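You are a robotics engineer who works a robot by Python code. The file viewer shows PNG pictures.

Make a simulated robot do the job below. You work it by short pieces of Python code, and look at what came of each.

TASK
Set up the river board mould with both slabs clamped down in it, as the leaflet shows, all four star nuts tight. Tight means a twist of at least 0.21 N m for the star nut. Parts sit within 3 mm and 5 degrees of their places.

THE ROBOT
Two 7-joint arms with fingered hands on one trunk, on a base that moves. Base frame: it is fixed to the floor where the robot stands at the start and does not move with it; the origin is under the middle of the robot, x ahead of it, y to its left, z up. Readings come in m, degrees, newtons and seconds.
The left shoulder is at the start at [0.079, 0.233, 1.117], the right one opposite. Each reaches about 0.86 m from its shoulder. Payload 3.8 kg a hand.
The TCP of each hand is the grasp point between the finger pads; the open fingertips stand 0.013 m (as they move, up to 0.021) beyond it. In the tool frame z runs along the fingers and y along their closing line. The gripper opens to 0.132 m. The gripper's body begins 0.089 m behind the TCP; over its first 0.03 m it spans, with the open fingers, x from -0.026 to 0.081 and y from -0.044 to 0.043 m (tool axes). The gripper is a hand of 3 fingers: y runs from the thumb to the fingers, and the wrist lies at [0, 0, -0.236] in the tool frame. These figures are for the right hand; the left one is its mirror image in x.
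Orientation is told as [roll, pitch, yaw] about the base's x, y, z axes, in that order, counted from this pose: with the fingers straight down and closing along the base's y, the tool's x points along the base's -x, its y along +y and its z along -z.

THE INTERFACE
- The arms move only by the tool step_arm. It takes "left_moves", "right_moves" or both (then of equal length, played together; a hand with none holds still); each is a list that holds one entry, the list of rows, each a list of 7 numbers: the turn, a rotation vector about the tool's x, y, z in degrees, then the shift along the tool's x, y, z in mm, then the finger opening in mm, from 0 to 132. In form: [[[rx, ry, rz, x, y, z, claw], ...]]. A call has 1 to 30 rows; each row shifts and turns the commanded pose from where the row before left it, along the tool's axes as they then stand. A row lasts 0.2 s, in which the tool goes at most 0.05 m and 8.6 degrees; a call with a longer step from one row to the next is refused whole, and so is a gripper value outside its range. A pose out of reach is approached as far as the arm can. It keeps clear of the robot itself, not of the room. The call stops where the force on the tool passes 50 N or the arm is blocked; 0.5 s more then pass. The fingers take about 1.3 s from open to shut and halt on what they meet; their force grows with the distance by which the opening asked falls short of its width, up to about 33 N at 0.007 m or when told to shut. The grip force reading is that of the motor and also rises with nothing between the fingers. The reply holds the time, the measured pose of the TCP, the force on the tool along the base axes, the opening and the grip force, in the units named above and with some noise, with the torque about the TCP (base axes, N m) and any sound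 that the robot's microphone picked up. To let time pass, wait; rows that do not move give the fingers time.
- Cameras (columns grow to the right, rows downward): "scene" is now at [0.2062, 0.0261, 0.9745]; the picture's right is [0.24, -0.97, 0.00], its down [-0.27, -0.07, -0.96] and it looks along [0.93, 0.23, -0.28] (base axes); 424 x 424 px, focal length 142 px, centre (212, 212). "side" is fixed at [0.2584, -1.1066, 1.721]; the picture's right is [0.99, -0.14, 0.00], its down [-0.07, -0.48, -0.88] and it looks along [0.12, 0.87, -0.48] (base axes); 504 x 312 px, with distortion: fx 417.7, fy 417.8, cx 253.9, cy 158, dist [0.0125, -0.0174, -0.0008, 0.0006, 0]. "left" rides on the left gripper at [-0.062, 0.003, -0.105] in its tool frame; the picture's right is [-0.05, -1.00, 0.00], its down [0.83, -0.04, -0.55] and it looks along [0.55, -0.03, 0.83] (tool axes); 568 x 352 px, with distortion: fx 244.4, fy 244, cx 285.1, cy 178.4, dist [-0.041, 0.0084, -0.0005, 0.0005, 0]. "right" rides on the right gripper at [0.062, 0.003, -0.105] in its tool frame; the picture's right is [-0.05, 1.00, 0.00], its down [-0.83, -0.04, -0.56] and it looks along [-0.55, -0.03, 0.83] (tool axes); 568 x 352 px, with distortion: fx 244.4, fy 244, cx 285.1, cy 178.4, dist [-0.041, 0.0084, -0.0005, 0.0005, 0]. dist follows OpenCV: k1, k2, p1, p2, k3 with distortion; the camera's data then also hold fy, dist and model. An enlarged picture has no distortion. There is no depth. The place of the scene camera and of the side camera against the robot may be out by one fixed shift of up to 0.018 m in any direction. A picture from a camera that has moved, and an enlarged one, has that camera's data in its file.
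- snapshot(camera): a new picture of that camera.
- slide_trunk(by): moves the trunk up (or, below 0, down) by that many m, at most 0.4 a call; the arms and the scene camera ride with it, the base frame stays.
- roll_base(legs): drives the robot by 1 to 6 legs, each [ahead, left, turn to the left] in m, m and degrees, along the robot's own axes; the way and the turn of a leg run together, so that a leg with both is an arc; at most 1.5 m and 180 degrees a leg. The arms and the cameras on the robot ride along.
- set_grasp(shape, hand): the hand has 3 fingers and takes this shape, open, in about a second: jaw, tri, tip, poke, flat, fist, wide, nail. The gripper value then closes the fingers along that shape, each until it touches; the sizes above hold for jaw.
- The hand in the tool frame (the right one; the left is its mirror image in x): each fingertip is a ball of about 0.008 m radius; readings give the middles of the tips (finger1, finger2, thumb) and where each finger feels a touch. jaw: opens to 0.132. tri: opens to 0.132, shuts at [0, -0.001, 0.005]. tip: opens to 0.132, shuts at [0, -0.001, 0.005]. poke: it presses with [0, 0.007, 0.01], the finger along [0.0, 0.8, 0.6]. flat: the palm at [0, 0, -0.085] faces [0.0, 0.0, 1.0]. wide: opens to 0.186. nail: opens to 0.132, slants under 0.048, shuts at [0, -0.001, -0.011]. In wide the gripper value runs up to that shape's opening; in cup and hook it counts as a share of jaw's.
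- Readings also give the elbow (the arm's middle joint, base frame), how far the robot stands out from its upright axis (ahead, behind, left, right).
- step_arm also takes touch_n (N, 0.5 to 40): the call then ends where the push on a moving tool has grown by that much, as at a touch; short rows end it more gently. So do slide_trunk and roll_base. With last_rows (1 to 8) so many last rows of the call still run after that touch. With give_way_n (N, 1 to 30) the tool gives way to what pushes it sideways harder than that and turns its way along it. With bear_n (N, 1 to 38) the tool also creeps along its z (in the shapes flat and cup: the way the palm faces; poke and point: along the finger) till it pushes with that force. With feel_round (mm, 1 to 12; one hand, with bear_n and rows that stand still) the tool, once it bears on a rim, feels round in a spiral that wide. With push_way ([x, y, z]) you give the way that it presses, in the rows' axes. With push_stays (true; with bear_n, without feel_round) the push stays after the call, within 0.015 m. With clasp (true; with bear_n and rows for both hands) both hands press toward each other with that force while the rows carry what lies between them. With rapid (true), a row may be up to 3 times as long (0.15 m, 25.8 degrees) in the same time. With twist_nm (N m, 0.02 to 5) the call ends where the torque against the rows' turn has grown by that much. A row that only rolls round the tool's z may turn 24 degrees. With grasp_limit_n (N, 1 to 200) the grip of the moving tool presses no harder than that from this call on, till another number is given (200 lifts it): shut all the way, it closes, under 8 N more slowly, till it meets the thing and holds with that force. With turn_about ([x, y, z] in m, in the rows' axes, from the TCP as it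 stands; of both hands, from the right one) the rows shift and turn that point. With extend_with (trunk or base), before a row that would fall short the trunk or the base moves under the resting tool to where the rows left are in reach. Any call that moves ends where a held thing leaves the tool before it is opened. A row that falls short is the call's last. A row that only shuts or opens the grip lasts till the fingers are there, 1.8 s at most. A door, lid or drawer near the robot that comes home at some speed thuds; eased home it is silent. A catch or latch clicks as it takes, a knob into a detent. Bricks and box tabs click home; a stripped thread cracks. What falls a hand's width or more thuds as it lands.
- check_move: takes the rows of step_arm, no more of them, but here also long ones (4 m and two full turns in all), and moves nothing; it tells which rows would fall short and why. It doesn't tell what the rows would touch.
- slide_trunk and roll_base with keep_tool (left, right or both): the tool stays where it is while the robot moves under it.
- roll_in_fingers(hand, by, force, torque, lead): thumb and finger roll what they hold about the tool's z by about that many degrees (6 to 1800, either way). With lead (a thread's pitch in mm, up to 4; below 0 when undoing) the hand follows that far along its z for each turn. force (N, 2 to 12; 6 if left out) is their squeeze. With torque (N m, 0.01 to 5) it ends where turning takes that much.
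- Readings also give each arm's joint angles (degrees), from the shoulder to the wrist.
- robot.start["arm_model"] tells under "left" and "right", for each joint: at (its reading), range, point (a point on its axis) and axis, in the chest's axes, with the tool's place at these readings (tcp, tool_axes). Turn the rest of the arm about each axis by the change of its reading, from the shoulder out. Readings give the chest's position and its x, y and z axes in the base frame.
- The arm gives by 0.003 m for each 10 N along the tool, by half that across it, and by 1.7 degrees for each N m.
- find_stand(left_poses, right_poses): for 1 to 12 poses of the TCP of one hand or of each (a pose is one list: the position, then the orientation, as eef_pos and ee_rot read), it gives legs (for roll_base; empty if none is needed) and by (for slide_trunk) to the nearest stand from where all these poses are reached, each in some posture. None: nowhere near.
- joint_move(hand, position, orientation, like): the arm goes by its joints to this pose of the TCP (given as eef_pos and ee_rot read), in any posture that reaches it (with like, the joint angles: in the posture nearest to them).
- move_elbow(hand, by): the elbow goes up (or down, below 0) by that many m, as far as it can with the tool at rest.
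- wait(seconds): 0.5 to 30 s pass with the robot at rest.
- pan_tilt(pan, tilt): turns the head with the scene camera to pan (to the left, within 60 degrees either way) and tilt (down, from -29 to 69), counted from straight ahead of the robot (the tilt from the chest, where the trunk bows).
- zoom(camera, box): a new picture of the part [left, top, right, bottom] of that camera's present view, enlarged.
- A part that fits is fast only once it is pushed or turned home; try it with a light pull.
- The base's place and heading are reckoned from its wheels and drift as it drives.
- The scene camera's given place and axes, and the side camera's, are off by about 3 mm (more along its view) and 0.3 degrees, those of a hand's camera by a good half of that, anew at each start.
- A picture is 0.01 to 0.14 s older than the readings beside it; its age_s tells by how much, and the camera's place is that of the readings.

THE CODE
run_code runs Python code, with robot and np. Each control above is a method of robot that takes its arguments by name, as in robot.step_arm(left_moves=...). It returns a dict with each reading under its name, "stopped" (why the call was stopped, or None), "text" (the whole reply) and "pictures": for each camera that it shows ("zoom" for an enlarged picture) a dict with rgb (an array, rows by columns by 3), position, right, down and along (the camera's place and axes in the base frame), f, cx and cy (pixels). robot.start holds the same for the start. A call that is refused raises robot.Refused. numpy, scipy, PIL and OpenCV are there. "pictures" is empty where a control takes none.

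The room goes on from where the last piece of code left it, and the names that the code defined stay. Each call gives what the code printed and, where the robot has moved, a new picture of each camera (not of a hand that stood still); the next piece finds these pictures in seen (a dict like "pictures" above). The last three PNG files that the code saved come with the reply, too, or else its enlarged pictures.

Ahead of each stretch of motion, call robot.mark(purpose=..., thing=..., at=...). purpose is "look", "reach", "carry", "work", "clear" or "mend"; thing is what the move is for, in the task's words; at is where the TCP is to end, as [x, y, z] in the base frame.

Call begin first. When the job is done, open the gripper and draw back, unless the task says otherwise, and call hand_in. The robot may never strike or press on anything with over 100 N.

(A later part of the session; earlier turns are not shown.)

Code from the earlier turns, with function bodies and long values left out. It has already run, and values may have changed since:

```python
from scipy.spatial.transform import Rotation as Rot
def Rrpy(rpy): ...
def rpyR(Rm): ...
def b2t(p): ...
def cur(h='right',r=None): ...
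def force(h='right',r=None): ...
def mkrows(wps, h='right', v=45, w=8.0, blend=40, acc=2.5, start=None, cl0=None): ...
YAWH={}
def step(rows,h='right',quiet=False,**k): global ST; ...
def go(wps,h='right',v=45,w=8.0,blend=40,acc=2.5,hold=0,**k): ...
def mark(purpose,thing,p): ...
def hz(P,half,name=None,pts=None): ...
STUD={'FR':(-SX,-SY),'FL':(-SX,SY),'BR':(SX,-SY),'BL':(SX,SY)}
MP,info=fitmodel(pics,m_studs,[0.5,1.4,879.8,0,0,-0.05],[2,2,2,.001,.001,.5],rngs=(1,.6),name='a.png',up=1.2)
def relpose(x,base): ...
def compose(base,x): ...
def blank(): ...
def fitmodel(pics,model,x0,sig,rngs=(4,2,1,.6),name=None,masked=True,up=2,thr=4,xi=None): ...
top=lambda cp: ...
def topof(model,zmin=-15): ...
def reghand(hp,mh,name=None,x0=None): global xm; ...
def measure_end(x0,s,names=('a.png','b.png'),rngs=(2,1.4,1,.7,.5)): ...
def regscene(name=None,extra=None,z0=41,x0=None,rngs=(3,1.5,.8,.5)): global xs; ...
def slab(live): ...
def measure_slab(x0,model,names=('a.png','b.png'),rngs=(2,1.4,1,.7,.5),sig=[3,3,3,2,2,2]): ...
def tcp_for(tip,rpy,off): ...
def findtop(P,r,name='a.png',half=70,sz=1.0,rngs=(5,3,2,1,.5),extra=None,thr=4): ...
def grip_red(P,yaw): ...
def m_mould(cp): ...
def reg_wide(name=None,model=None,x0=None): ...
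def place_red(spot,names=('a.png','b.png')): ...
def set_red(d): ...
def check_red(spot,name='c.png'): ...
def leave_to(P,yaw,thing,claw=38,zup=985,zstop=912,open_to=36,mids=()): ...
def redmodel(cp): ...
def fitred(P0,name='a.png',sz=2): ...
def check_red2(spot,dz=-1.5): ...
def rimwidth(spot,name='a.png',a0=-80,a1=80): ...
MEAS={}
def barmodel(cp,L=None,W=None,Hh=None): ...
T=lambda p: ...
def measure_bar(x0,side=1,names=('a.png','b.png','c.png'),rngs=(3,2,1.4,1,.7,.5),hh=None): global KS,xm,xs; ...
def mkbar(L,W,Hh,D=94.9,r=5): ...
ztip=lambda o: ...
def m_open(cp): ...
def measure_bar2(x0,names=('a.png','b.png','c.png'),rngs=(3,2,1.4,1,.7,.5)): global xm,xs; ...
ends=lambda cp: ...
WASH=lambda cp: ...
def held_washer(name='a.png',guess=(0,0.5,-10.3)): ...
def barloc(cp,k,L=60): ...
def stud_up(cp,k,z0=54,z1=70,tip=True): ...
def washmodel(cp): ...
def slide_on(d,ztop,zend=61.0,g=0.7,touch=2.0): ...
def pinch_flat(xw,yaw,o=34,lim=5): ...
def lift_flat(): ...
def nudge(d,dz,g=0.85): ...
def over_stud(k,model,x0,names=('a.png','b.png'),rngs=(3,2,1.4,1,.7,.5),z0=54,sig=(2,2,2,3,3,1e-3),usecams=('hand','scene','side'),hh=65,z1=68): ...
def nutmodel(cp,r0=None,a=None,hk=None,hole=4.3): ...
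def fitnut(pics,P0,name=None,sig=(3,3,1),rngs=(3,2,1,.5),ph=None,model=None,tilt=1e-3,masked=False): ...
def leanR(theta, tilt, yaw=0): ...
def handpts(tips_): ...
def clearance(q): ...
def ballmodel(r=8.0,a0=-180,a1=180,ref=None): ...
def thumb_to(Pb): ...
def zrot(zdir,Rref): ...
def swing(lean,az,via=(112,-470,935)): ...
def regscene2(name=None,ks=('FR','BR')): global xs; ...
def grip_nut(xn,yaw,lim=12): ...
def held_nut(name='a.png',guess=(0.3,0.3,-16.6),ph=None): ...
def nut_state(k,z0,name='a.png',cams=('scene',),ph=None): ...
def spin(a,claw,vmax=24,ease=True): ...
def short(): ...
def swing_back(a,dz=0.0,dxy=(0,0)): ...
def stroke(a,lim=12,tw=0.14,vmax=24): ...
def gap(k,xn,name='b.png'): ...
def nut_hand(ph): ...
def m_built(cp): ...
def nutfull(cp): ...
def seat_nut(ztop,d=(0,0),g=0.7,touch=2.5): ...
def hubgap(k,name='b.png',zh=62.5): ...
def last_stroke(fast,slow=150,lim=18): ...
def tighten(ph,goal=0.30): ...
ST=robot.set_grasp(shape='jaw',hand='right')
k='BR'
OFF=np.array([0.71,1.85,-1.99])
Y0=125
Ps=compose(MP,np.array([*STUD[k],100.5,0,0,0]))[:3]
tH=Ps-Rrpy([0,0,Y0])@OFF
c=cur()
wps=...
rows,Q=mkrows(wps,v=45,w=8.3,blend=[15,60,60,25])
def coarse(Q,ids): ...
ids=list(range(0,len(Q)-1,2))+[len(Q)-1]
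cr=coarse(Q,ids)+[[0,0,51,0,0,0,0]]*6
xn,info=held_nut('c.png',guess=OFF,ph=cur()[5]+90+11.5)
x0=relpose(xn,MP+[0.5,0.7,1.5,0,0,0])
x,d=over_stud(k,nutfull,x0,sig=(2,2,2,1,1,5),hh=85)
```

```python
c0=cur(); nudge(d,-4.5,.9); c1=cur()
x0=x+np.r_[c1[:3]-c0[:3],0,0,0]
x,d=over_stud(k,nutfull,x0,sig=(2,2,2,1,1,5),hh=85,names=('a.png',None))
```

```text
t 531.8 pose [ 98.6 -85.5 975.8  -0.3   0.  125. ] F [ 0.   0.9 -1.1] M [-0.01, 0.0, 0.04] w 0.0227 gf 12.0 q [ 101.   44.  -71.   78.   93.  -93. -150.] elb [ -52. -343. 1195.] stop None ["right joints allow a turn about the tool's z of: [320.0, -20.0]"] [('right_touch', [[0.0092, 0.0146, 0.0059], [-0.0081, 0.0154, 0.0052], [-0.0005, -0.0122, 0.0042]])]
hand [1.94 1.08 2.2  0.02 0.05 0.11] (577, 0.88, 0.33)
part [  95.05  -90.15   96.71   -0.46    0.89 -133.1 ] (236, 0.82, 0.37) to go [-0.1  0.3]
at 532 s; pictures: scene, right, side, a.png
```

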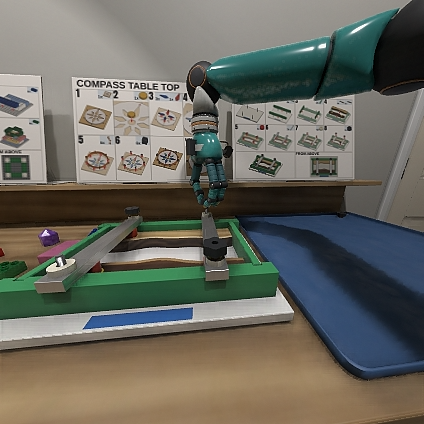

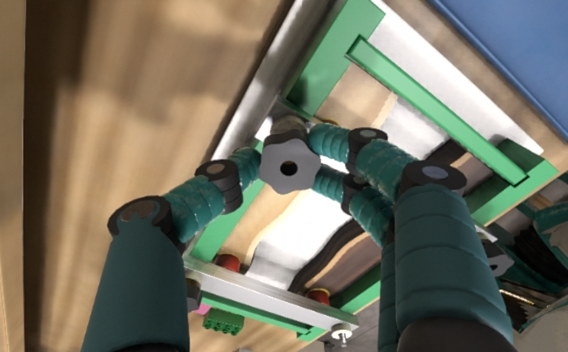

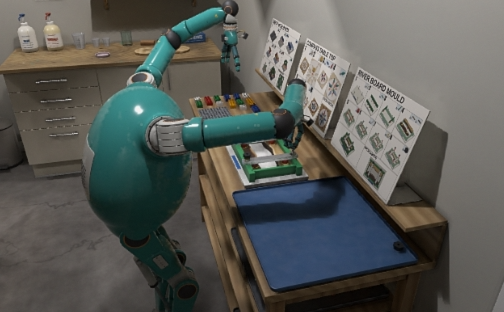

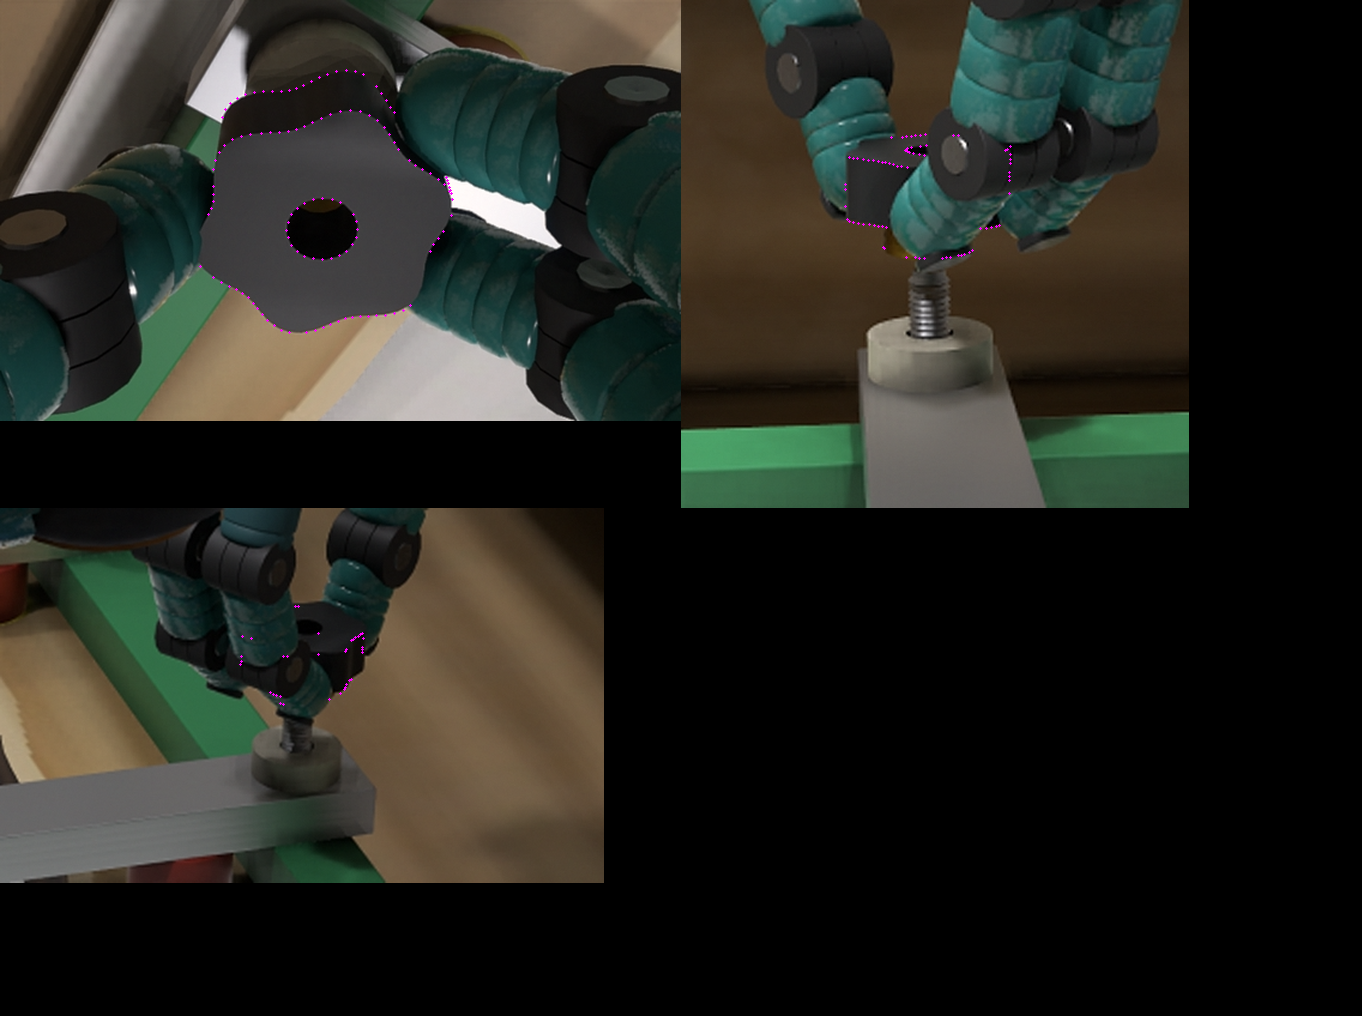

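```python
c0=cur(); zt=seat_nut(x[2],d); c1=cur(); print(zt)
x0=x+np.r_[c1[:3]-c0[:3],0,0,0]
x,d=over_stud(k,nutfull,x0,sig=(2,2,2,1,1,5),hh=85,names=('a.png',None))
xn,info=held_nut(None,guess=OFF,ph=cur()[5]+90+11.5)
```

```text
t 534.2 pose [ 96.2 -84.3 963.2   0.1  -0.3 124.9] F [ 0.5 -1.   2.2] M [0.01, 0.06, 0.0] w 0.0231 gf 12.6 q [ 100.   44.  -71.   78.   93.  -92. -150.] elb [ -52. -342. 1187.] stop stopped in row 9 (right hand): the force on the tool changed by as much as was asked; the commanded pose now lies on the row's line, as far along as the tool got ["right joints allow a turn about the tool's z of: [320.0, -20.0]", "stopped in row 9 (right hand): the force on the tool changed by as much as was asked; the commanded pose now lies on the row's line, as far along as the tool got"] [('right_touch', [[0.0098, 0.0148, 0.0053], [-0.0085, 0.0148, 0.004], [0.0002, -0.013, 0.0047]])]
84.11183622978933
hand [0.54 2.28 1.33 0.02 0.07 0.04] (549, 0.9, 0.29)
part [  94.26  -89.79   85.47    0.71   -0.23 -133.09] (231, 0.77, 0.36) to go [ 0.69 -0.06]
nut [ 95.29 -85.7  965.57  -0.01  -0.12 226.94] (123, 0.97, 0.21) in tool [ 0.65  1.52 -2.37]
at 534 s; pictures: scene, right, side, a.png
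```

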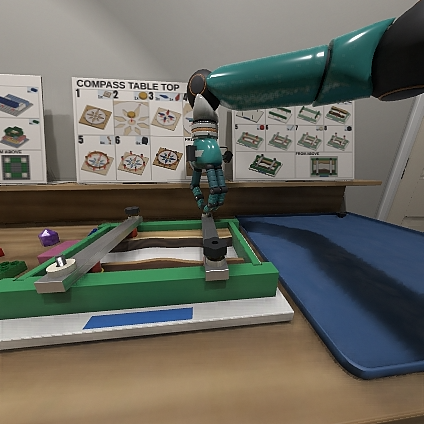

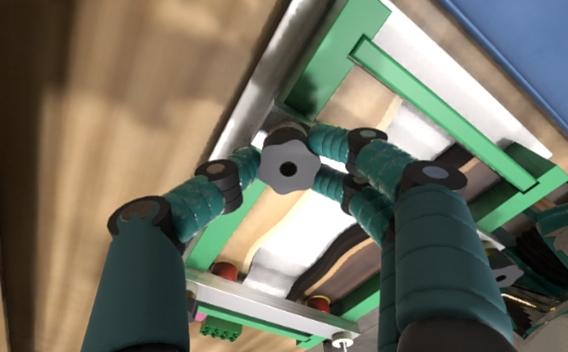

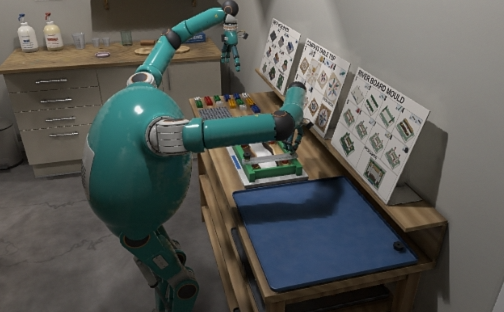

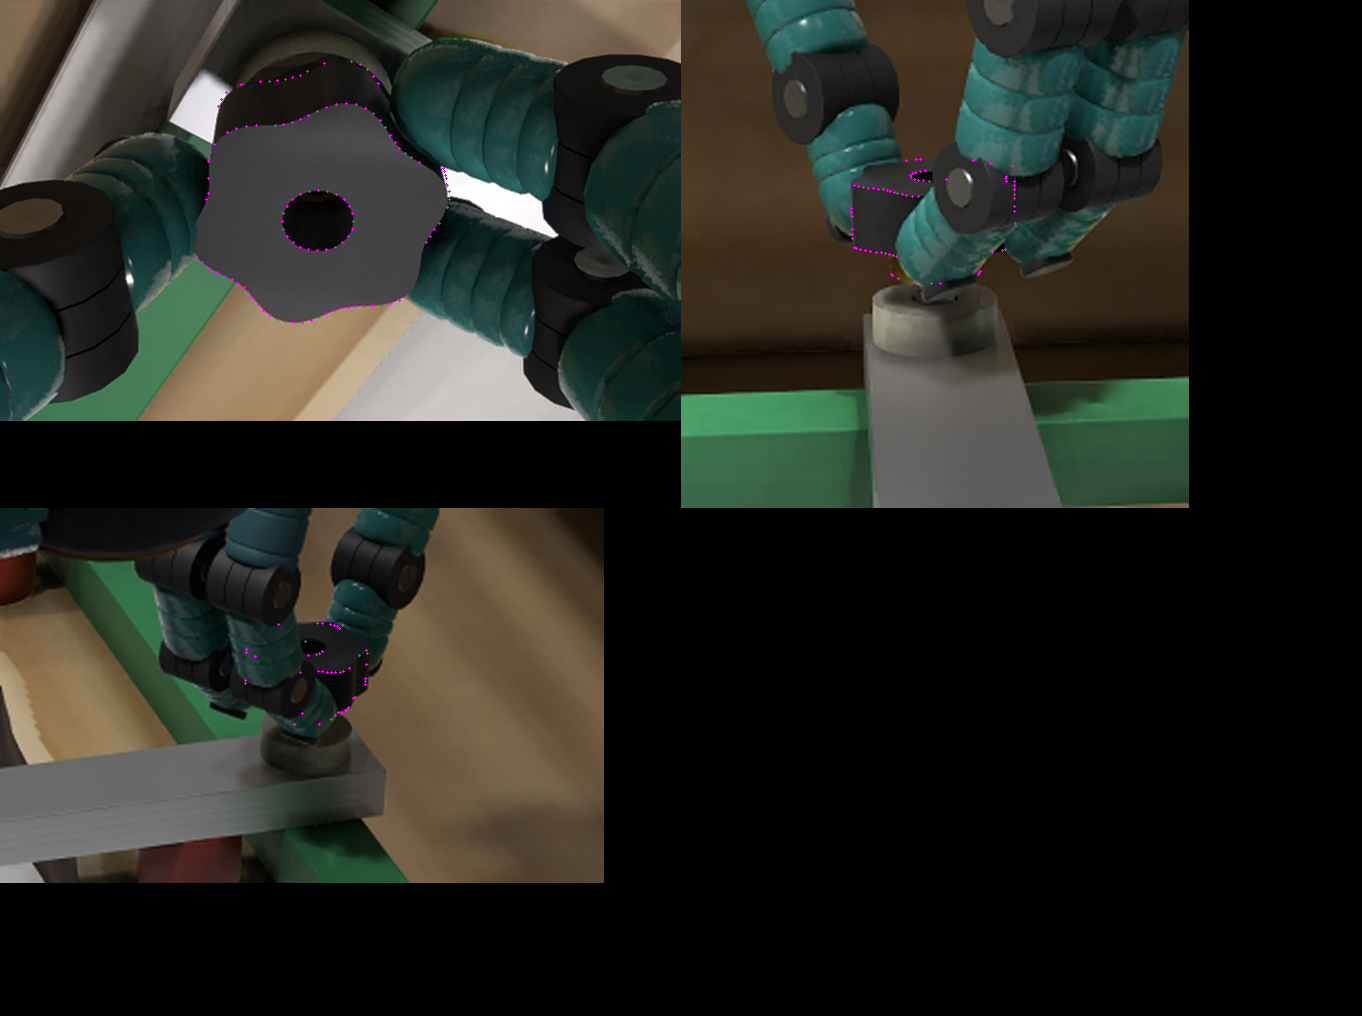

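```python
mark("work","star nut",cur()[:3]-[0,0,5])
AX=cur()[:2]+(Rrpy(cur()[3:])@[0.65,1.52,0])[:2]; print('axis',AX)
try:
    step(spin(306,0),quiet=True,bear_n=3,twist_nm=0.14,turn_about=[0.00065,0.0015,0.0]); short()
except robot.Refused as e: print('refused',e)
```

```text
axis [ 95.2826 -85.7004]
t 537.9 pose [ 96.4 -84.4 962.    0.   -0.2 179.1] F [-1.9 -0.   1.9] M [-0.01, 0.04, 0.02] w 0.0225 gf 12.7 q [95, 42, -62, 78, 86, -98, 156] stop None []
at 538 s; pictures: scene, right, side
```

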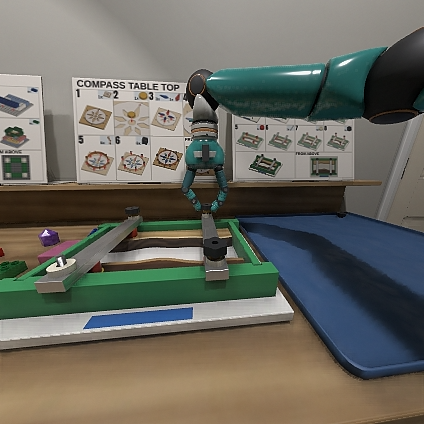

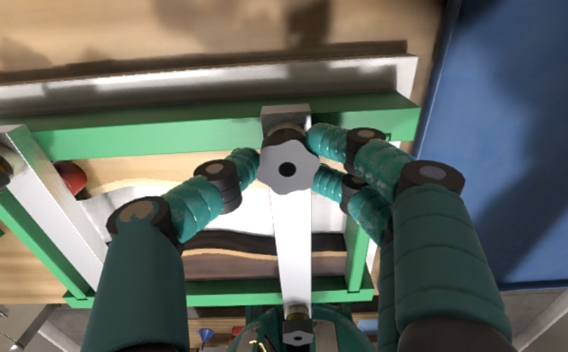

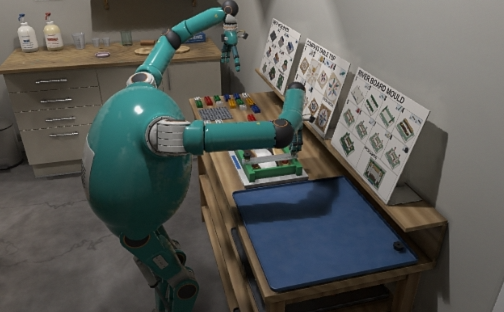

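```python
xn,info=held_nut(None,guess=OFF,ph=cur()[5]+90+11.5); rel=(xn[5]-cur()[5]-90+30)%60-30; print('rel phase',rel)
TA=[0.0005,0.0014,0.0]
def swing_back_j(a,dz=0.0,dxy=(0,0),op=39):
    sh=Rrpy(cur()[3:]).T@np.array([dxy[0],dxy[1],-dz])
    rows=[[0,0,0,0,0,0,op]]+([[0,0,-4,*[float(v) for v in sh],op]] if dz or any(dxy) else [])
    step(rows+spin(-(a-(4 if len(rows)>1 else 0)),op),quiet=True,turn_about=TA); short()
def stroke_j(a,lim=12,tw=0.14,vmax=24):
    step([[0,0,0,0,0,0,0]],quiet=True,grasp_limit_n=lim)
    step(spin(a,0,vmax),quiet=True,twist_nm=tw,turn_about=TA); short()
def nut_hand_j(ph,name=None):
    c=cur(); Rm=Rrpy(c[3:]); P0=c[:3]+Rm@np.array([0.3,1.2,-2.0]); q=hz(P0+[0,0,-3],80)
    x,info=fitmodel([q],nutmodel,[*P0,0,0,ph],[2,2,1.5,.5,.5,15],rngs=(2.5,1.5,1,.5),up=1.5,thr=2,name=name); return x,info,(Rm.T@(x[:3]-c[:3])).round(2)
swing_back_j(300+rel,dz=0.6)
x1,info,off=nut_hand_j(cur()[5]+90,'a.png'); print(x1.round(2),info,off,(x1[5]-cur()[5]-90+30)%60-30)
xs1=nut_state(k,84.4,name='b.png')
```

```text
nut [ 96.98 -85.45 964.45   0.13  -0.08 282.23] (123, 0.98, 0.2) in tool [ 0.54  1.   -2.46]
rel phase 13.161705887086413
t 542.4 pose [ 97.2 -84.8 960.6   0.2   0.  132.7] F [-0.8  0.7  0. ] M [0.02, 0.0, 0.0] w 0.0387 gf 0.1 q [96, 42, -65, 78, 88, -96, -157] stop None []
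[ 95.91 -86.1  965.28  -0.15   0.02 222.47] (162, 0.95, 0.22) [ 0.05  1.81 -4.67] -0.19882417944950248
BR nut [ 94.98 -89.9   84.1   -0.     0.   -18.05] (107, 0.96, 0.17)
at 542 s; pictures: scene, right, side, a.png, b.png
```

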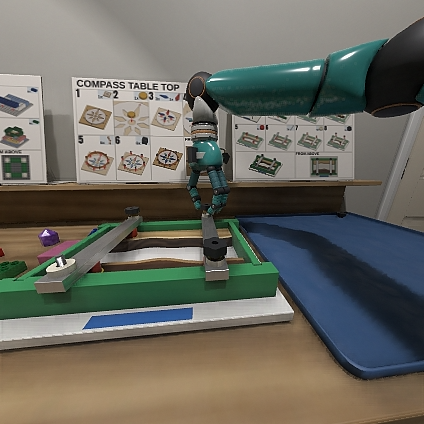

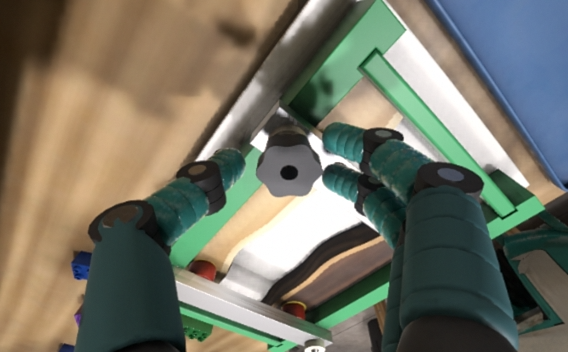

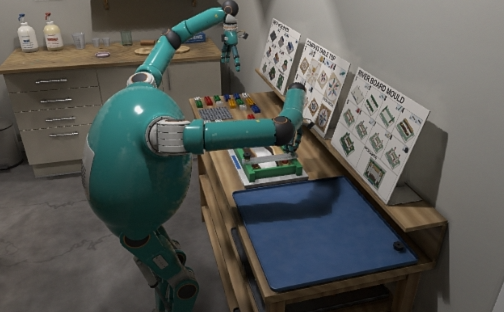

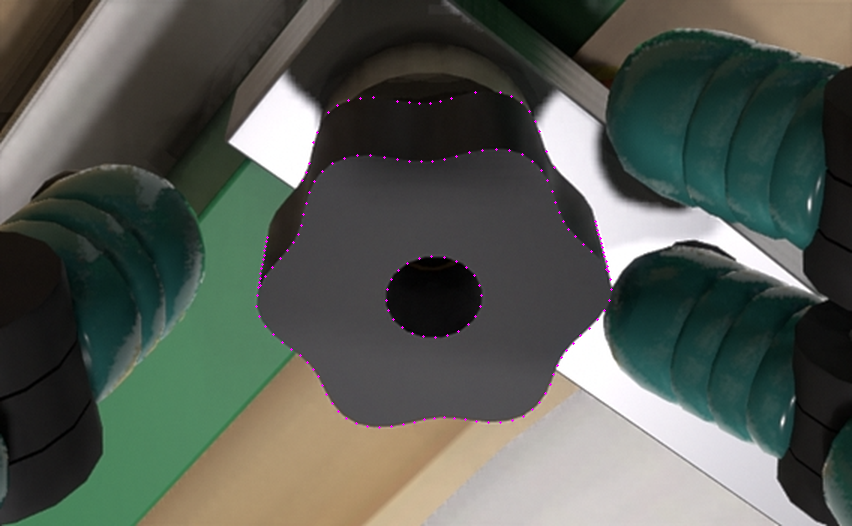

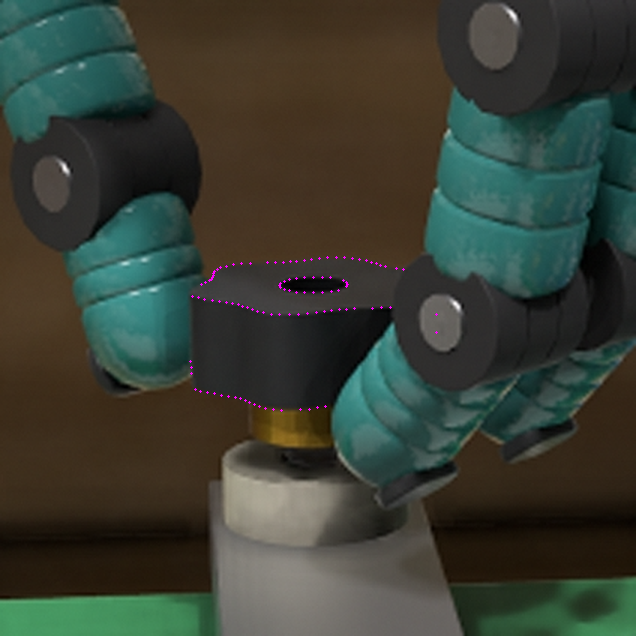

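```python
for i in range(3):
    stroke_j(308,lim=11)
    if ST['stopped']: break
    x1,info,off=nut_hand_j(cur()[5]+90); rel=(x1[5]-cur()[5]-90+30)%60-30; print('   rel',round(rel,1),off,info)
    if i<2: swing_back_j(300+float(np.clip(rel,0,12)),dz=0.0)
xs1=nut_state(k,81,name='a.png'); xw=hubgap(k)
```

```text
t 547.2 pose [  95.2  -86.5  960.     0.     0.  -175.9] F [-3.3  0.4 -0.1] M [0.02, 0.0, 0.01] w 0.0236 gf 8.9 q [94, 42, -62, 79, 86, -98, 152] stop None []
   rel 5.9 [ 0.26  0.58 -4.42] (124, 0.97, 0.2)
t 551.4 pose [ 97.8 -85.4 960.8   0.3   0.  130. ] F [ 0.3 -0.8  0.2] M [-0.03, 0.0, 0.01] w 0.039 gf 0.1 q [97, 43, -66, 78, 89, -96, -155] stop None []
t 555.9 pose [  96.1  -86.3  960.2    0.    -0.3 -178. ] F [-3.2 -1.8 -0.5] M [-0.02, 0.04, 0.11] w 0.024 gf 11.0 q [94, 41, -61, 78, 86, -98, 153] stop None []
   rel 4.9 [-0.04  0.35 -2.78] (116, 0.97, 0.19)
t 560.1 pose [ 98.  -84.3 960.9   0.    0.  127.1] F [0.5 0.  0.8] M [-0.04, 0.01, 0.03] w 0.0398 gf 0.0 q [97, 43, -66, 78, 89, -96, -152] stop None []
t 564.6 pose [ 95.  -85.1 960.1  -0.2  -0.2 179.1] F [-1.6  0.3  0.2] M [-0.01, 0.0, 0.04] w 0.0241 gf 9.1 q [95, 42, -62, 78, 86, -98, 156] stop None []
   rel 4.6 [ 0.09  1.07 -1.65] (114, 0.96, 0.18)
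BR nut [ 95.03 -89.75  80.88   0.     0.    33.54] (114, 1.0, 0.18)
washer [ 94.95 -89.78  61.37] (62, 0.9, 0.26)
at 565 s; pictures: scene, right, side, a.png, b.png
```

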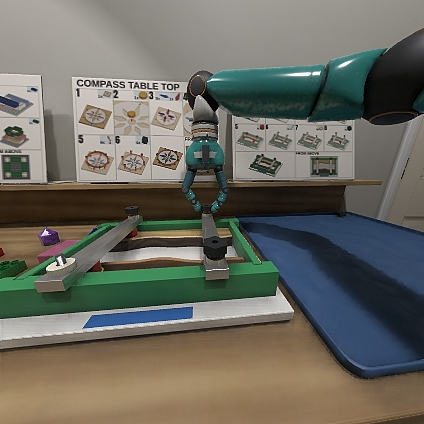

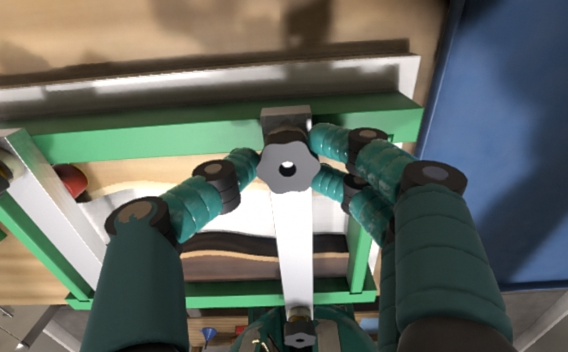

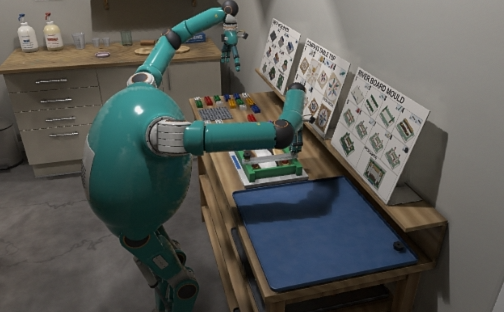

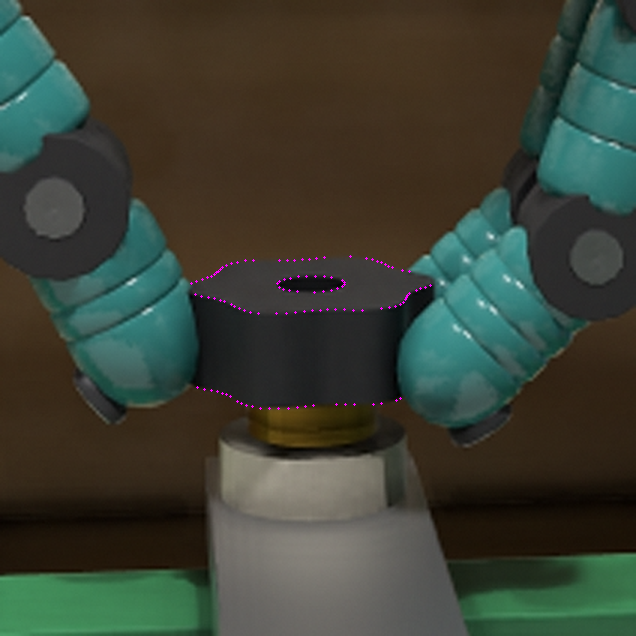

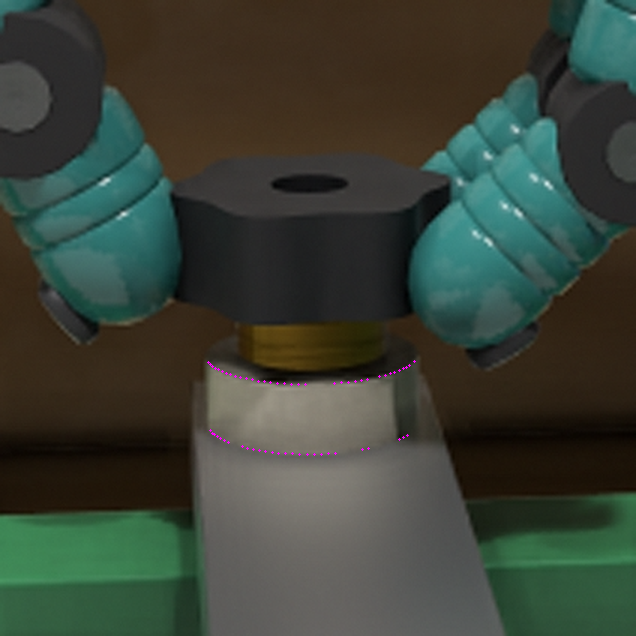

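```python
swing_back_j(305,dz=0.5)
step([[0,0,0,0,0,0,0]],quiet=True,grasp_limit_n=20)
rows=spin(185,0); rows+=[[0,0,5.5,0,0,0,0]]*min(30-len(rows),int(128/5.5))
step(rows,quiet=True,twist_nm=0.12,turn_about=TA); short()
x1,info,off=nut_hand_j(cur()[5]+95); rel=(x1[5]-cur()[5]-90+30)%60-30; print('   rel',round(rel,1),off,info)
xs1=nut_state(k,80.2,name='a.png')
```

```text
t 569.2 pose [ 96.5 -86.  958.8   0.1   0.1 124.2] F [-0.5 -0.2  0.7] M [-0.02, 0.03, -0.01] w 0.0391 gf 0.1 q [96, 42, -65, 78, 88, -96, -149] stop None []
t 578.2 pose [  96.7  -86.3  958.8    0.1   -0.3 -173.4] F [-0.4  0.3 -0.4] M [0.0, 0.01, 0.05] w 0.0235 gf 20.3 q [95, 42, -62, 78, 86, -98, 149] stop stopped in row 30 (right hand): the torque grew by the amount asked; the commanded pose is now the measured one []
   rel 10.3 [-0.46  0.38 -1.92] (114, 0.97, 0.22)
BR nut [ 95.03 -89.86  79.95   0.     0.    46.3 ] (118, 0.98, 0.21)
at 578 s; pictures: scene, right, side, a.png
```

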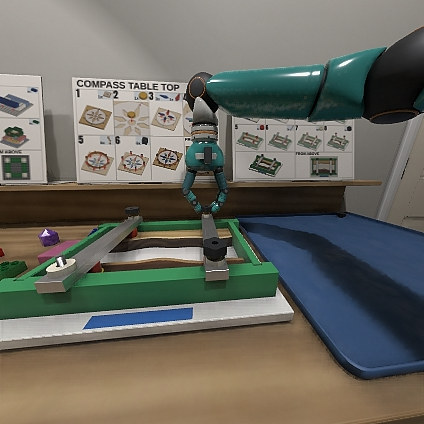

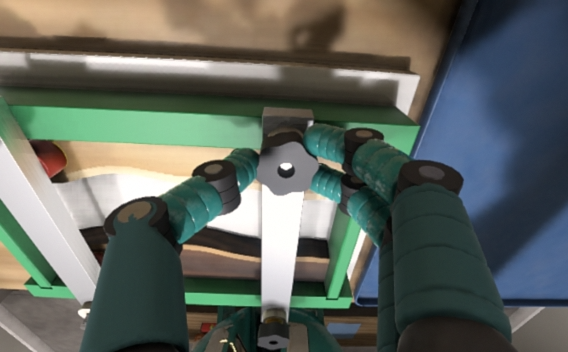

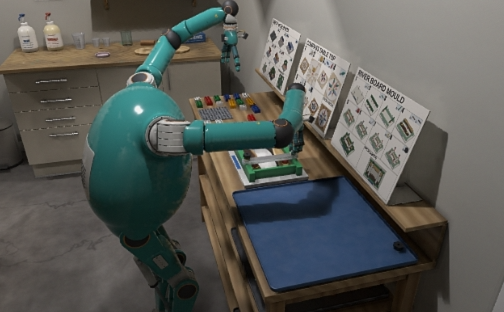

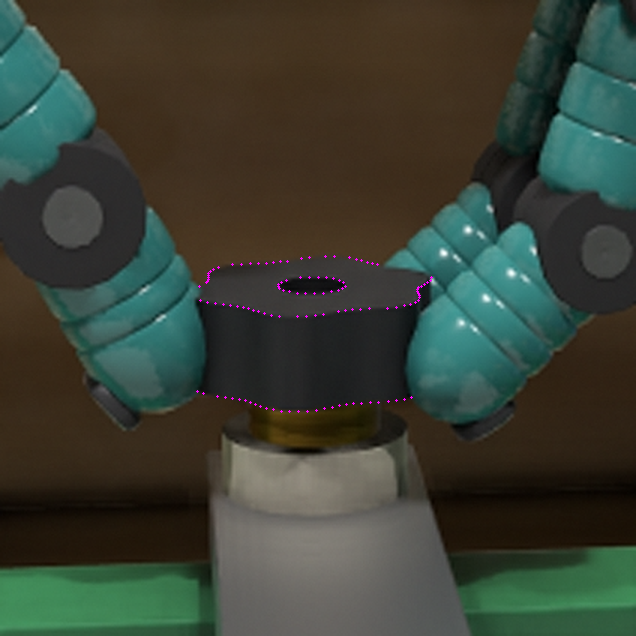

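```python
ph=x1[5]
step([[0,0,0,0,0,0,0]],quiet=True,grasp_limit_n=200); short()
def tighten_j(ph,goal=0.33,nmax=5):
    M=ST['right_moment'][2]
    for i in range(nmax):
        a=float(np.clip((goal+0.02-M)/0.05,1.5,6.0)); n=int(np.ceil(a/2.0))
        step([[0,0,a/n,0,0,0,0]]*n+[[0,0,0,0,0,0,0]],quiet=True,twist_nm=0.55,turn_about=TA)
        x,info,off=nut_hand_j(ph); ph=x[5]; M=ST['right_moment'][2]
        print(cur()[5].round(1),'M',ST['right_moment'],'F',force().round(1),'nut',round(ph,1),info,ST['stopped'],'q7',ST['right_joint angles'][6],[ST[a] for a in ST if 'sound' in a])
        if M>=goal or ST['right_joint angles'][6]>164: break
    return ph
ph=tighten_j(ph,nmax=3)
```

```text
t 578.8 pose [  96.6  -85.8  958.5    0.1   -0.2 -173.6] F [0.1 0.6 0.3] M [-0.06, -0.01, 0.08] w 0.0237 gf 33.1 q [95, 42, -62, 78, 86, -98, 149] stop None []
-178.6 M [-0.06, -0.01, 0.2] F [ 0.   0.8 -0.2] nut -76.1 (114, 0.96, 0.21) None q7 154.0 []
178.3 M [-0.06, 0.01, 0.2] F [ 0.4  2.7 -0.4] nut -78.9 (114, 0.96, 0.22) None q7 157.1 []
175.6 M [-0.03, 0.01, 0.21] F [ 0.8  2.1 -0.7] nut -81.3 (116, 0.97, 0.24) None q7 159.7 []
at 582 s; pictures: scene, right, side, 1790_zoom.png, 1793_zoom.png, 1796_zoom.png
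```

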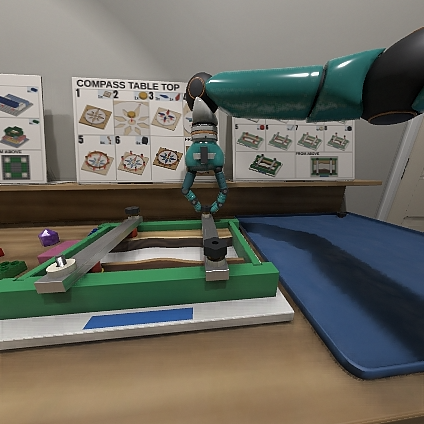

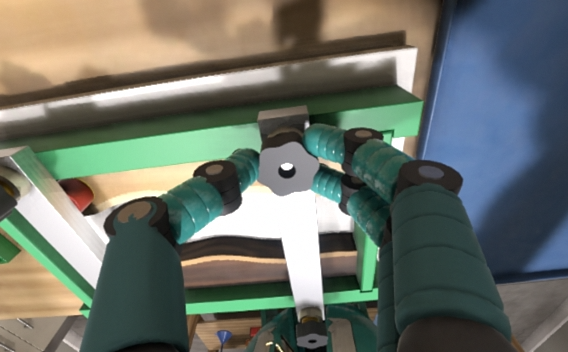

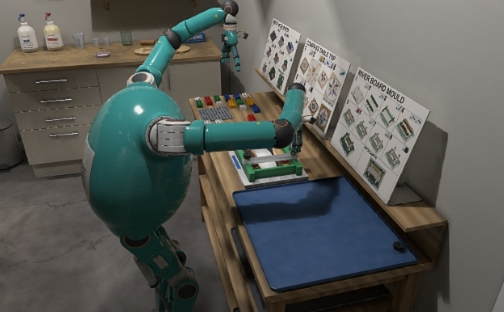

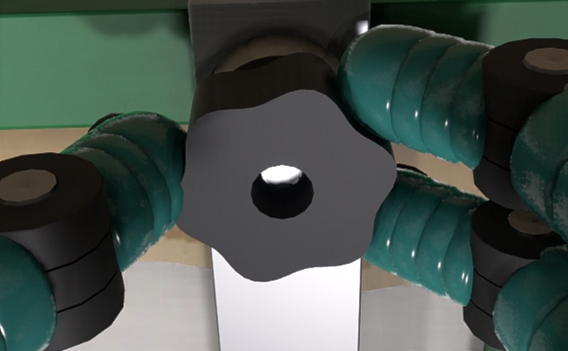

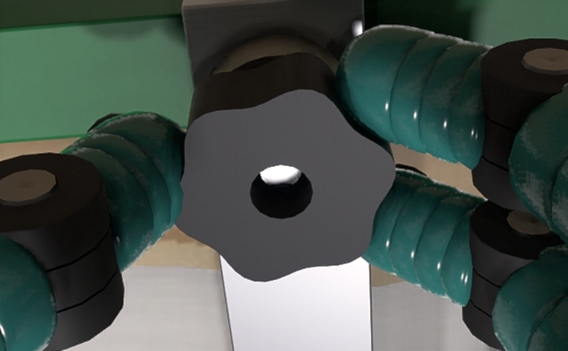

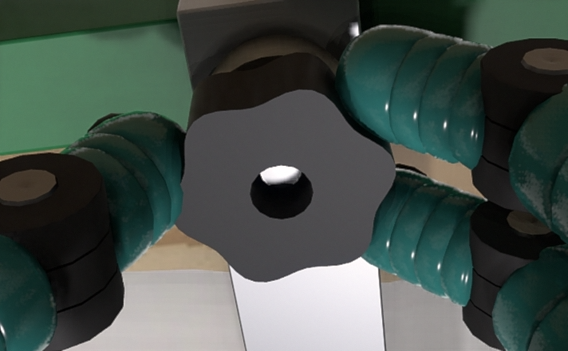

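```python
swing_back_j(72)
step([[0,0,0,0,0,0,0]],quiet=True,grasp_limit_n=200); short()
step([[0,0,3,0,0,0,0]]*7+[[0,0,0,0,0,0,0]],quiet=True,twist_nm=0.42,turn_about=TA); short()
x1,info,off=nut_hand_j(ph-16); ph=x1[5]; print('nut',ph,info,off)
if ST['right_moment'][2]<0.33: ph=tighten_j(ph,goal=0.34,nmax=3)
```

```text
t 584.5 pose [  94.4  -86.2  959.2    0.1   -0.4 -113.3] F [0.3 0.2 0.7] M [0.01, 0.0, 0.01] w 0.0402 gf 0.1 q [95, 42, -63, 79, 86, -98, 89] stop None []
t 585.8 pose [  94.1  -85.8  959.5    0.1   -0.4 -113.3] F [-1.   1.3  0.6] M [0.02, 0.0, -0.04] w 0.0234 gf 32.7 q [95, 42, -63, 79, 86, -98, 89] stop None []
t 589.3 pose [  94.5  -85.2  959.3    0.    -0.3 -133.3] F [-0.4  0.1 -1.9] M [-0.04, -0.03, 0.25] w 0.0234 gf 32.7 q [95, 42, -63, 78, 87, -97, 109] stop None []
nut -88.90081190366752 (113, 0.96, 0.19) [-0.56 -0.11 -2.05]
-135.8 M [0.01, 0.03, 0.28] F [-0.2  0.2  0.2] nut -91.0 (120, 0.97, 0.22) None q7 111.4 []
-137.3 M [0.0, -0.01, 0.28] F [-0.5  0.7  0.4] nut -92.2 (119, 0.97, 0.24) None q7 112.9 []
-138.8 M [-0.01, -0.06, 0.31] F [0.  0.2 0.4] nut -93.3 (120, 0.97, 0.22) None q7 114.4 []
at 591 s; pictures: scene, right, side, 1805_zoom.png, 1808_zoom.png, 1811_zoom.png
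```

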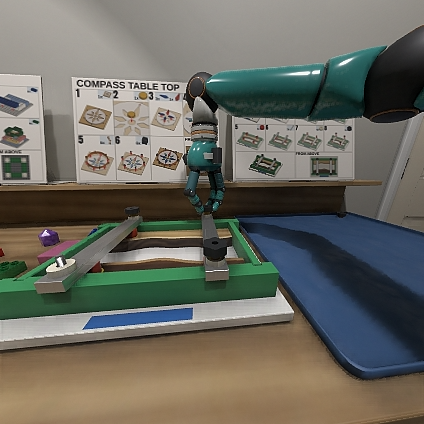

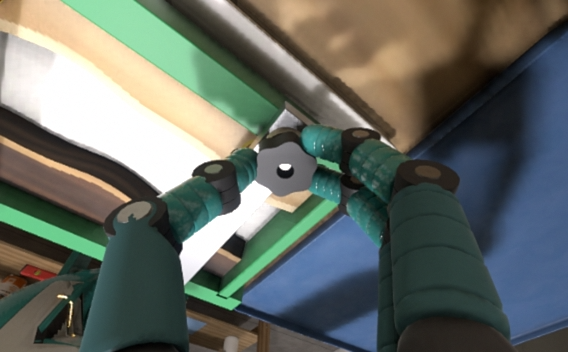

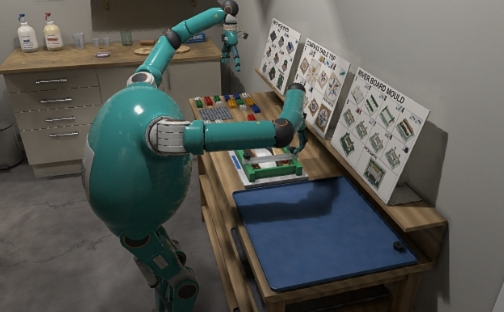

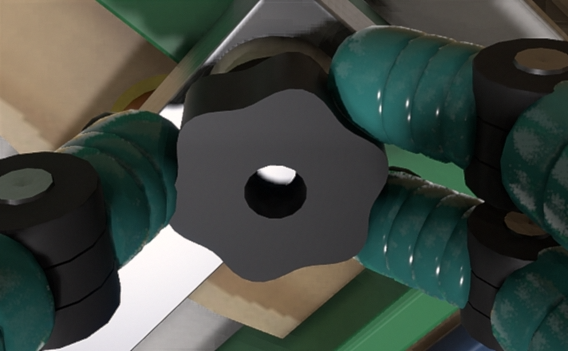

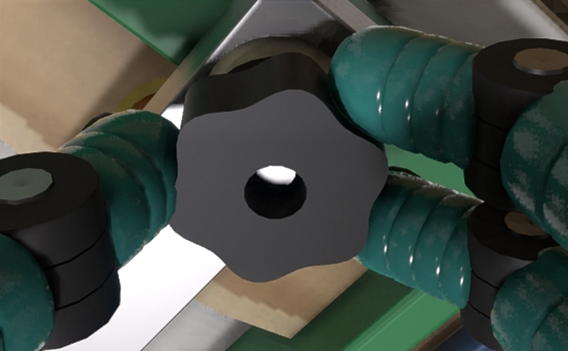

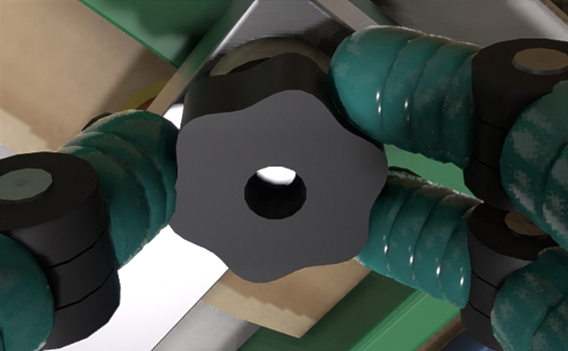

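```python
step([[0,0,2.2,0,0,0,0]]*4+[[0,0,0,0,0,0,0]],quiet=True,twist_nm=0.3,turn_about=TA); short()
x1,info,off=nut_hand_j(ph-7); ph=x1[5]; print('nut',ph,info,off)
xs1=nut_state(k,80.0,name='a.png')
```

```text
t 592.1 pose [  94.9  -85.2  959.2   -0.    -0.5 -147.6] F [ 0.8  2.6 -0.6] M [0.0, -0.01, 0.35] w 0.0233 gf 33.3 q [95, 42, -62, 78, 86, -98, 123] stop None []
nut -100.34024300544345 (124, 0.98, 0.19) [-0.65 -0.17 -1.98]
BR nut [ 94.99 -89.8   79.95  -0.     0.    19.54] (92, 0.97, 0.15)
at 592 s; pictures: scene, right, side, a.png
```

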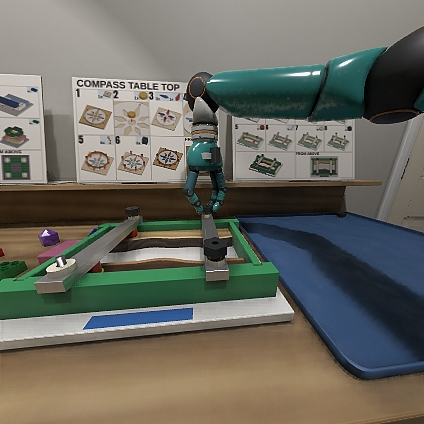

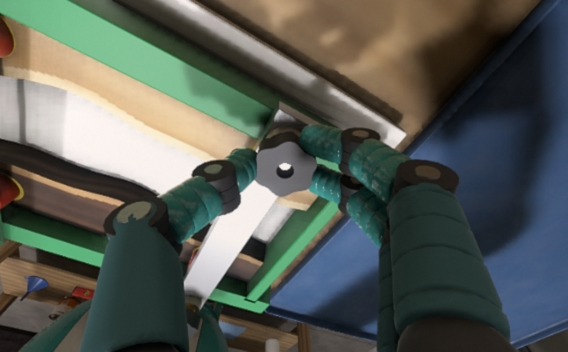

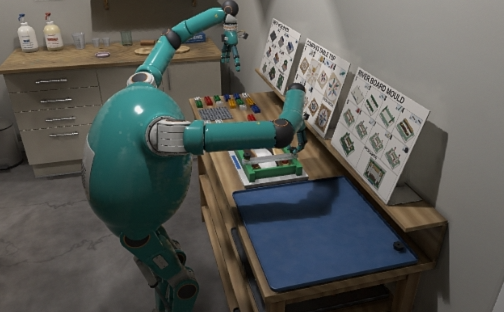

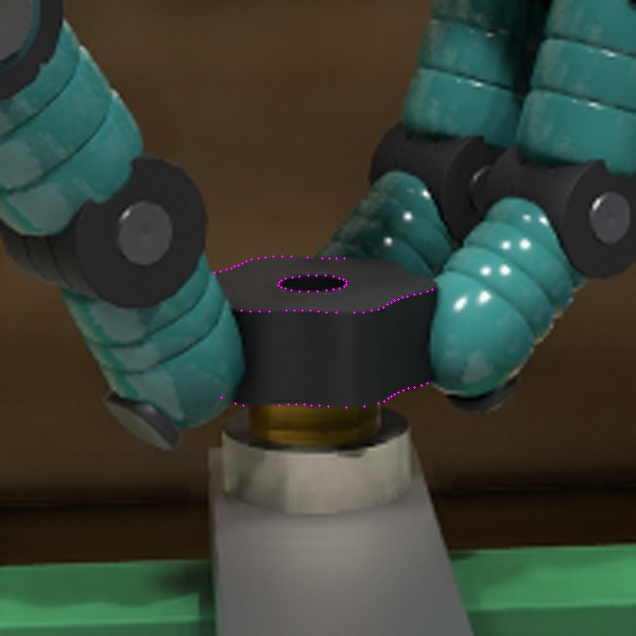

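```python
def pinchR(theta,alpha,a=20.0):
    y=np.array([12,2*a,1.]); y/=np.linalg.norm(y); z=np.array([0,0,1.]); z=z-y*(y@z); z/=np.linalg.norm(z); T=np.c_[np.cross(y,z),y,z]
    th,al=np.radians([theta,alpha]); yw=np.array([-np.sin(al),np.cos(al),0]); zw=np.array([np.sin(th)*np.cos(al),np.sin(th)*np.sin(al),-np.cos(th)])
    return np.c_[np.cross(yw,zw),yw,zw]@T.T
MPIN=np.array([6,0,4.5])
def pinchpose(P,theta,alpha):
    R=pinchR(theta,alpha); return np.r_[np.array(P,float)-R@MPIN,rpyR(R)]
nD=MEAS['nutD2'][:3]; PD=nD-[0,0,5.5]
for th in (42,46,48,50,52,55):
    print(th,[(al,clearance(pinchpose(PD,th,al)),clearance(pinchpose(PD+[0,0,12],th,al))[0]) for al in (-10,3.5,15,33.5)])
print(pinchpose(PD,50,3.5))
YAWH['right']=cur()[5]; print(YAWH, b2t(np.array(ST['chest position'])) if 'b2t' in globals() else None)
```

```text
42 [(-10, (np.float64(-4.1), np.float64(905.9)), np.float64(-10.7)), (3.5, (np.float64(-5.6), np.float64(905.9)), np.float64(-11.3)), (15, (np.float64(-6.8), np.float64(905.9)), np.float64(-11.9)), (33.5, (np.float64(-14.1), np.float64(905.9)), np.float64(-18.7))]
46 [(-10, (np.float64(0.7), np.float64(897.5)), np.float64(-5.1)), (3.5, (np.float64(-0.1), np.float64(897.5)), np.float64(-5.1)), (15, (np.float64(-0.5), np.float64(897.5)), np.float64(-7.4)), (33.5, (np.float64(-7.7), np.float64(897.5)), np.float64(-13.6))]
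48 [(-10, (np.float64(5.0), np.float64(893.3)), np.float64(-2.7)), (3.5, (np.float64(3.7), np.float64(893.3)), np.float64(-3.7)), (15, (np.float64(1.6), np.float64(893.3)), np.float64(-3.7)), (33.5, (np.float64(-4.3), np.float64(893.3)), np.float64(-10.1))]
50 [(-10, (np.float64(8.2), np.float64(889.0)), np.float64(1.0)), (3.5, (np.float64(7.5), np.float64(889.0)), np.float64(-0.4)), (15, (np.float64(5.1), np.float64(889.0)), np.float64(-2.1)), (33.5, (np.float64(-2.0), np.float64(889.0)), np.float64(-7.5))]
52 [(-10, (np.float64(12.0), np.float64(884.7)), np.float64(4.6)), (3.5, (np.float64(11.2), np.float64(884.7)), np.float64(3.3)), (15, (np.float64(9.3), np.float64(884.7)), np.float64(-0.0)), (33.5, (np.float64(0.5), np.float64(884.7)), np.float64(-5.3))]
55 [(-10, (np.float64(17.5), np.float64(878.3)), np.float64(10.2)), (3.5, (np.float64(16.8), np.float64(878.3)), np.float64(9.0)), (15, (np.float64(14.7), np.float64(878.3)), np.float64(5.7)), (33.5, (np.float64(6.5), np.float64(878.3)), np.float64(-1.8))]
[ 242.0048 -635.1381  883.9353   20.0764  -46.8291  -21.3264]
{'right': np.float64(-147.63177917005297)} [-457.1418  -74.3095 1158.1   ]
at 592 s; pictures: none, as the robot has not moved
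```

```python
TH,AL=52.5,2.0
def zd(th,az): th,az=np.radians([th,az]); return np.array([np.sin(th)*np.cos(az),np.sin(th)*np.sin(az),-np.cos(th)])
RP=pinchR(TH,AL); pp=pinchpose(PD,TH,AL); print(pp,clearance(pp))
c=cur()
R3=zrot(zd(45,42),RP); R2=zrot(zd(18,55),Rrpy([0,0,-95]))
pre=pinchpose(PD+[-16,0,5],TH,AL)
wps=[[c[0],c[1],c[2]+30,0,0,c[5],44],[75,-240,1000,*rpyR(R2),44],[115,-500,930,*rpyR(R3),44],[180,-628,897,*pp[3:],44],[*pre,44]]
for w_ in wps: print(np.round(w_,1))
rows,Q=mkrows(wps,v=42,w=8.0,blend=[15,70,60,25],cl0=44); print(len(rows)); print([tuple(map(float,clearance(q[:6]))) for q in Q])
ids=list(range(0,len(Q)-1,2))+[len(Q)-1]
# way out
PF=compose(MP,np.array([*STUD['FL'],100-5.5,0,0,0]))[:3]
out=[[*pp,0],[*pinchpose(PD+[-60,0,5],TH,AL),0],[*pinchpose([120,-590,905],TH,20),0],[*pinchpose([20,-380,985],TH,45),0],[*pinchpose([-95,-40,1005],TH,55),0],[*pinchpose(PF+[0,0,20],TH,55),0],[*pinchpose(PF,TH,55),0]]
rows2,Q2=mkrows(out,v=42,w=8.0,blend=30,start=Q[-1,:6],cl0=44); print(len(rows2)); print([tuple(map(float,clearance(q[:6]))) for q in Q2])
ids2=list(range(0,len(Q2)-1,2))+[len(Q2)-1]
cr=coarse(Q,ids)+coarse(Q2,ids2); print(len(cr))
print(robot.check_move(right_moves=[cr[:30]])['text'][:1500])
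```

```text
[ 241.6401 -635.1588  883.9406   21.6789  -49.0872  -24.0167] (np.float64(12.3), np.float64(883.7))
[  94.9  -85.2  989.2    0.     0.  -147.6   44. ]
[  75.  -240.  1000.     9.2   15.5  -93.7   44. ]
[ 115.  -500.   930.    34.6  -30.8  -11.4   44. ]
[ 180.  -628.   897.    21.7  -49.1  -24.    44. ]
[ 225.6 -635.2  888.9   21.7  -49.1  -24.    44. ]
26
[(17.8, 1048.7), (18.0, 1057.2), (22.2, 1078.4), (35.1, 1083.3), (48.8, 1086.2), (63.2, 1089.0), (74.7, 1091.5), (79.6, 1092.4), (83.7, 1091.4), (87.4, 1088.2), (86.1, 1082.8), (83.4, 1075.1), (81.9, 1065.5), (81.9, 1054.8), (83.3, 1043.8), (85.8, 1032.3), (89.3, 1020.5), (93.4, 1008.3), (97.8, 995.3), (99.1, 980.6), (95.8, 962.8), (89.2, 942.9), (82.6, 926.2), (74.0, 909.6), (51.1, 894.7), (29.1, 890.1), (21.7, 888.7)]
26
[(21.7, 888.7), (20.5, 888.2), (17.2, 886.9), (15.8, 885.0), (46.6, 887.4), (82.1, 895.9), (104.8, 906.2), (120.1, 919.1), (131.2, 932.4), (142.3, 945.8), (153.2, 959.1), (164.1, 972.4), (174.9, 985.5), (186.1, 993.1), (197.6, 995.5), (209.0, 997.8), (220.5, 1000.1), (232.0, 1002.3), (243.5, 1004.6), (254.9, 1006.9), (266.4, 1009.2), (277.0, 1011.0), (280.5, 1009.4), (280.3, 1006.0), (280.1, 1002.1), (280.0, 989.3), (280.0, 981.1)]
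26
right hand would fall short: row 23, 24, 25, 26 (row 23: joint 1, 4 at its end (1 is at the shoulder); short by 0.082 m and 2.0 degrees; another posture of the arm reaches the last pose; with extend_with the robot looks for a place from which the rows are in reach)
right fingertips at the last pose, as now bent (base frame): [[0.384, 0.508, 0.973], [0.395, 0.519, 0.991], [0.418, 0.49, 0.974]]
at 592 s; pictures: scene, side
```

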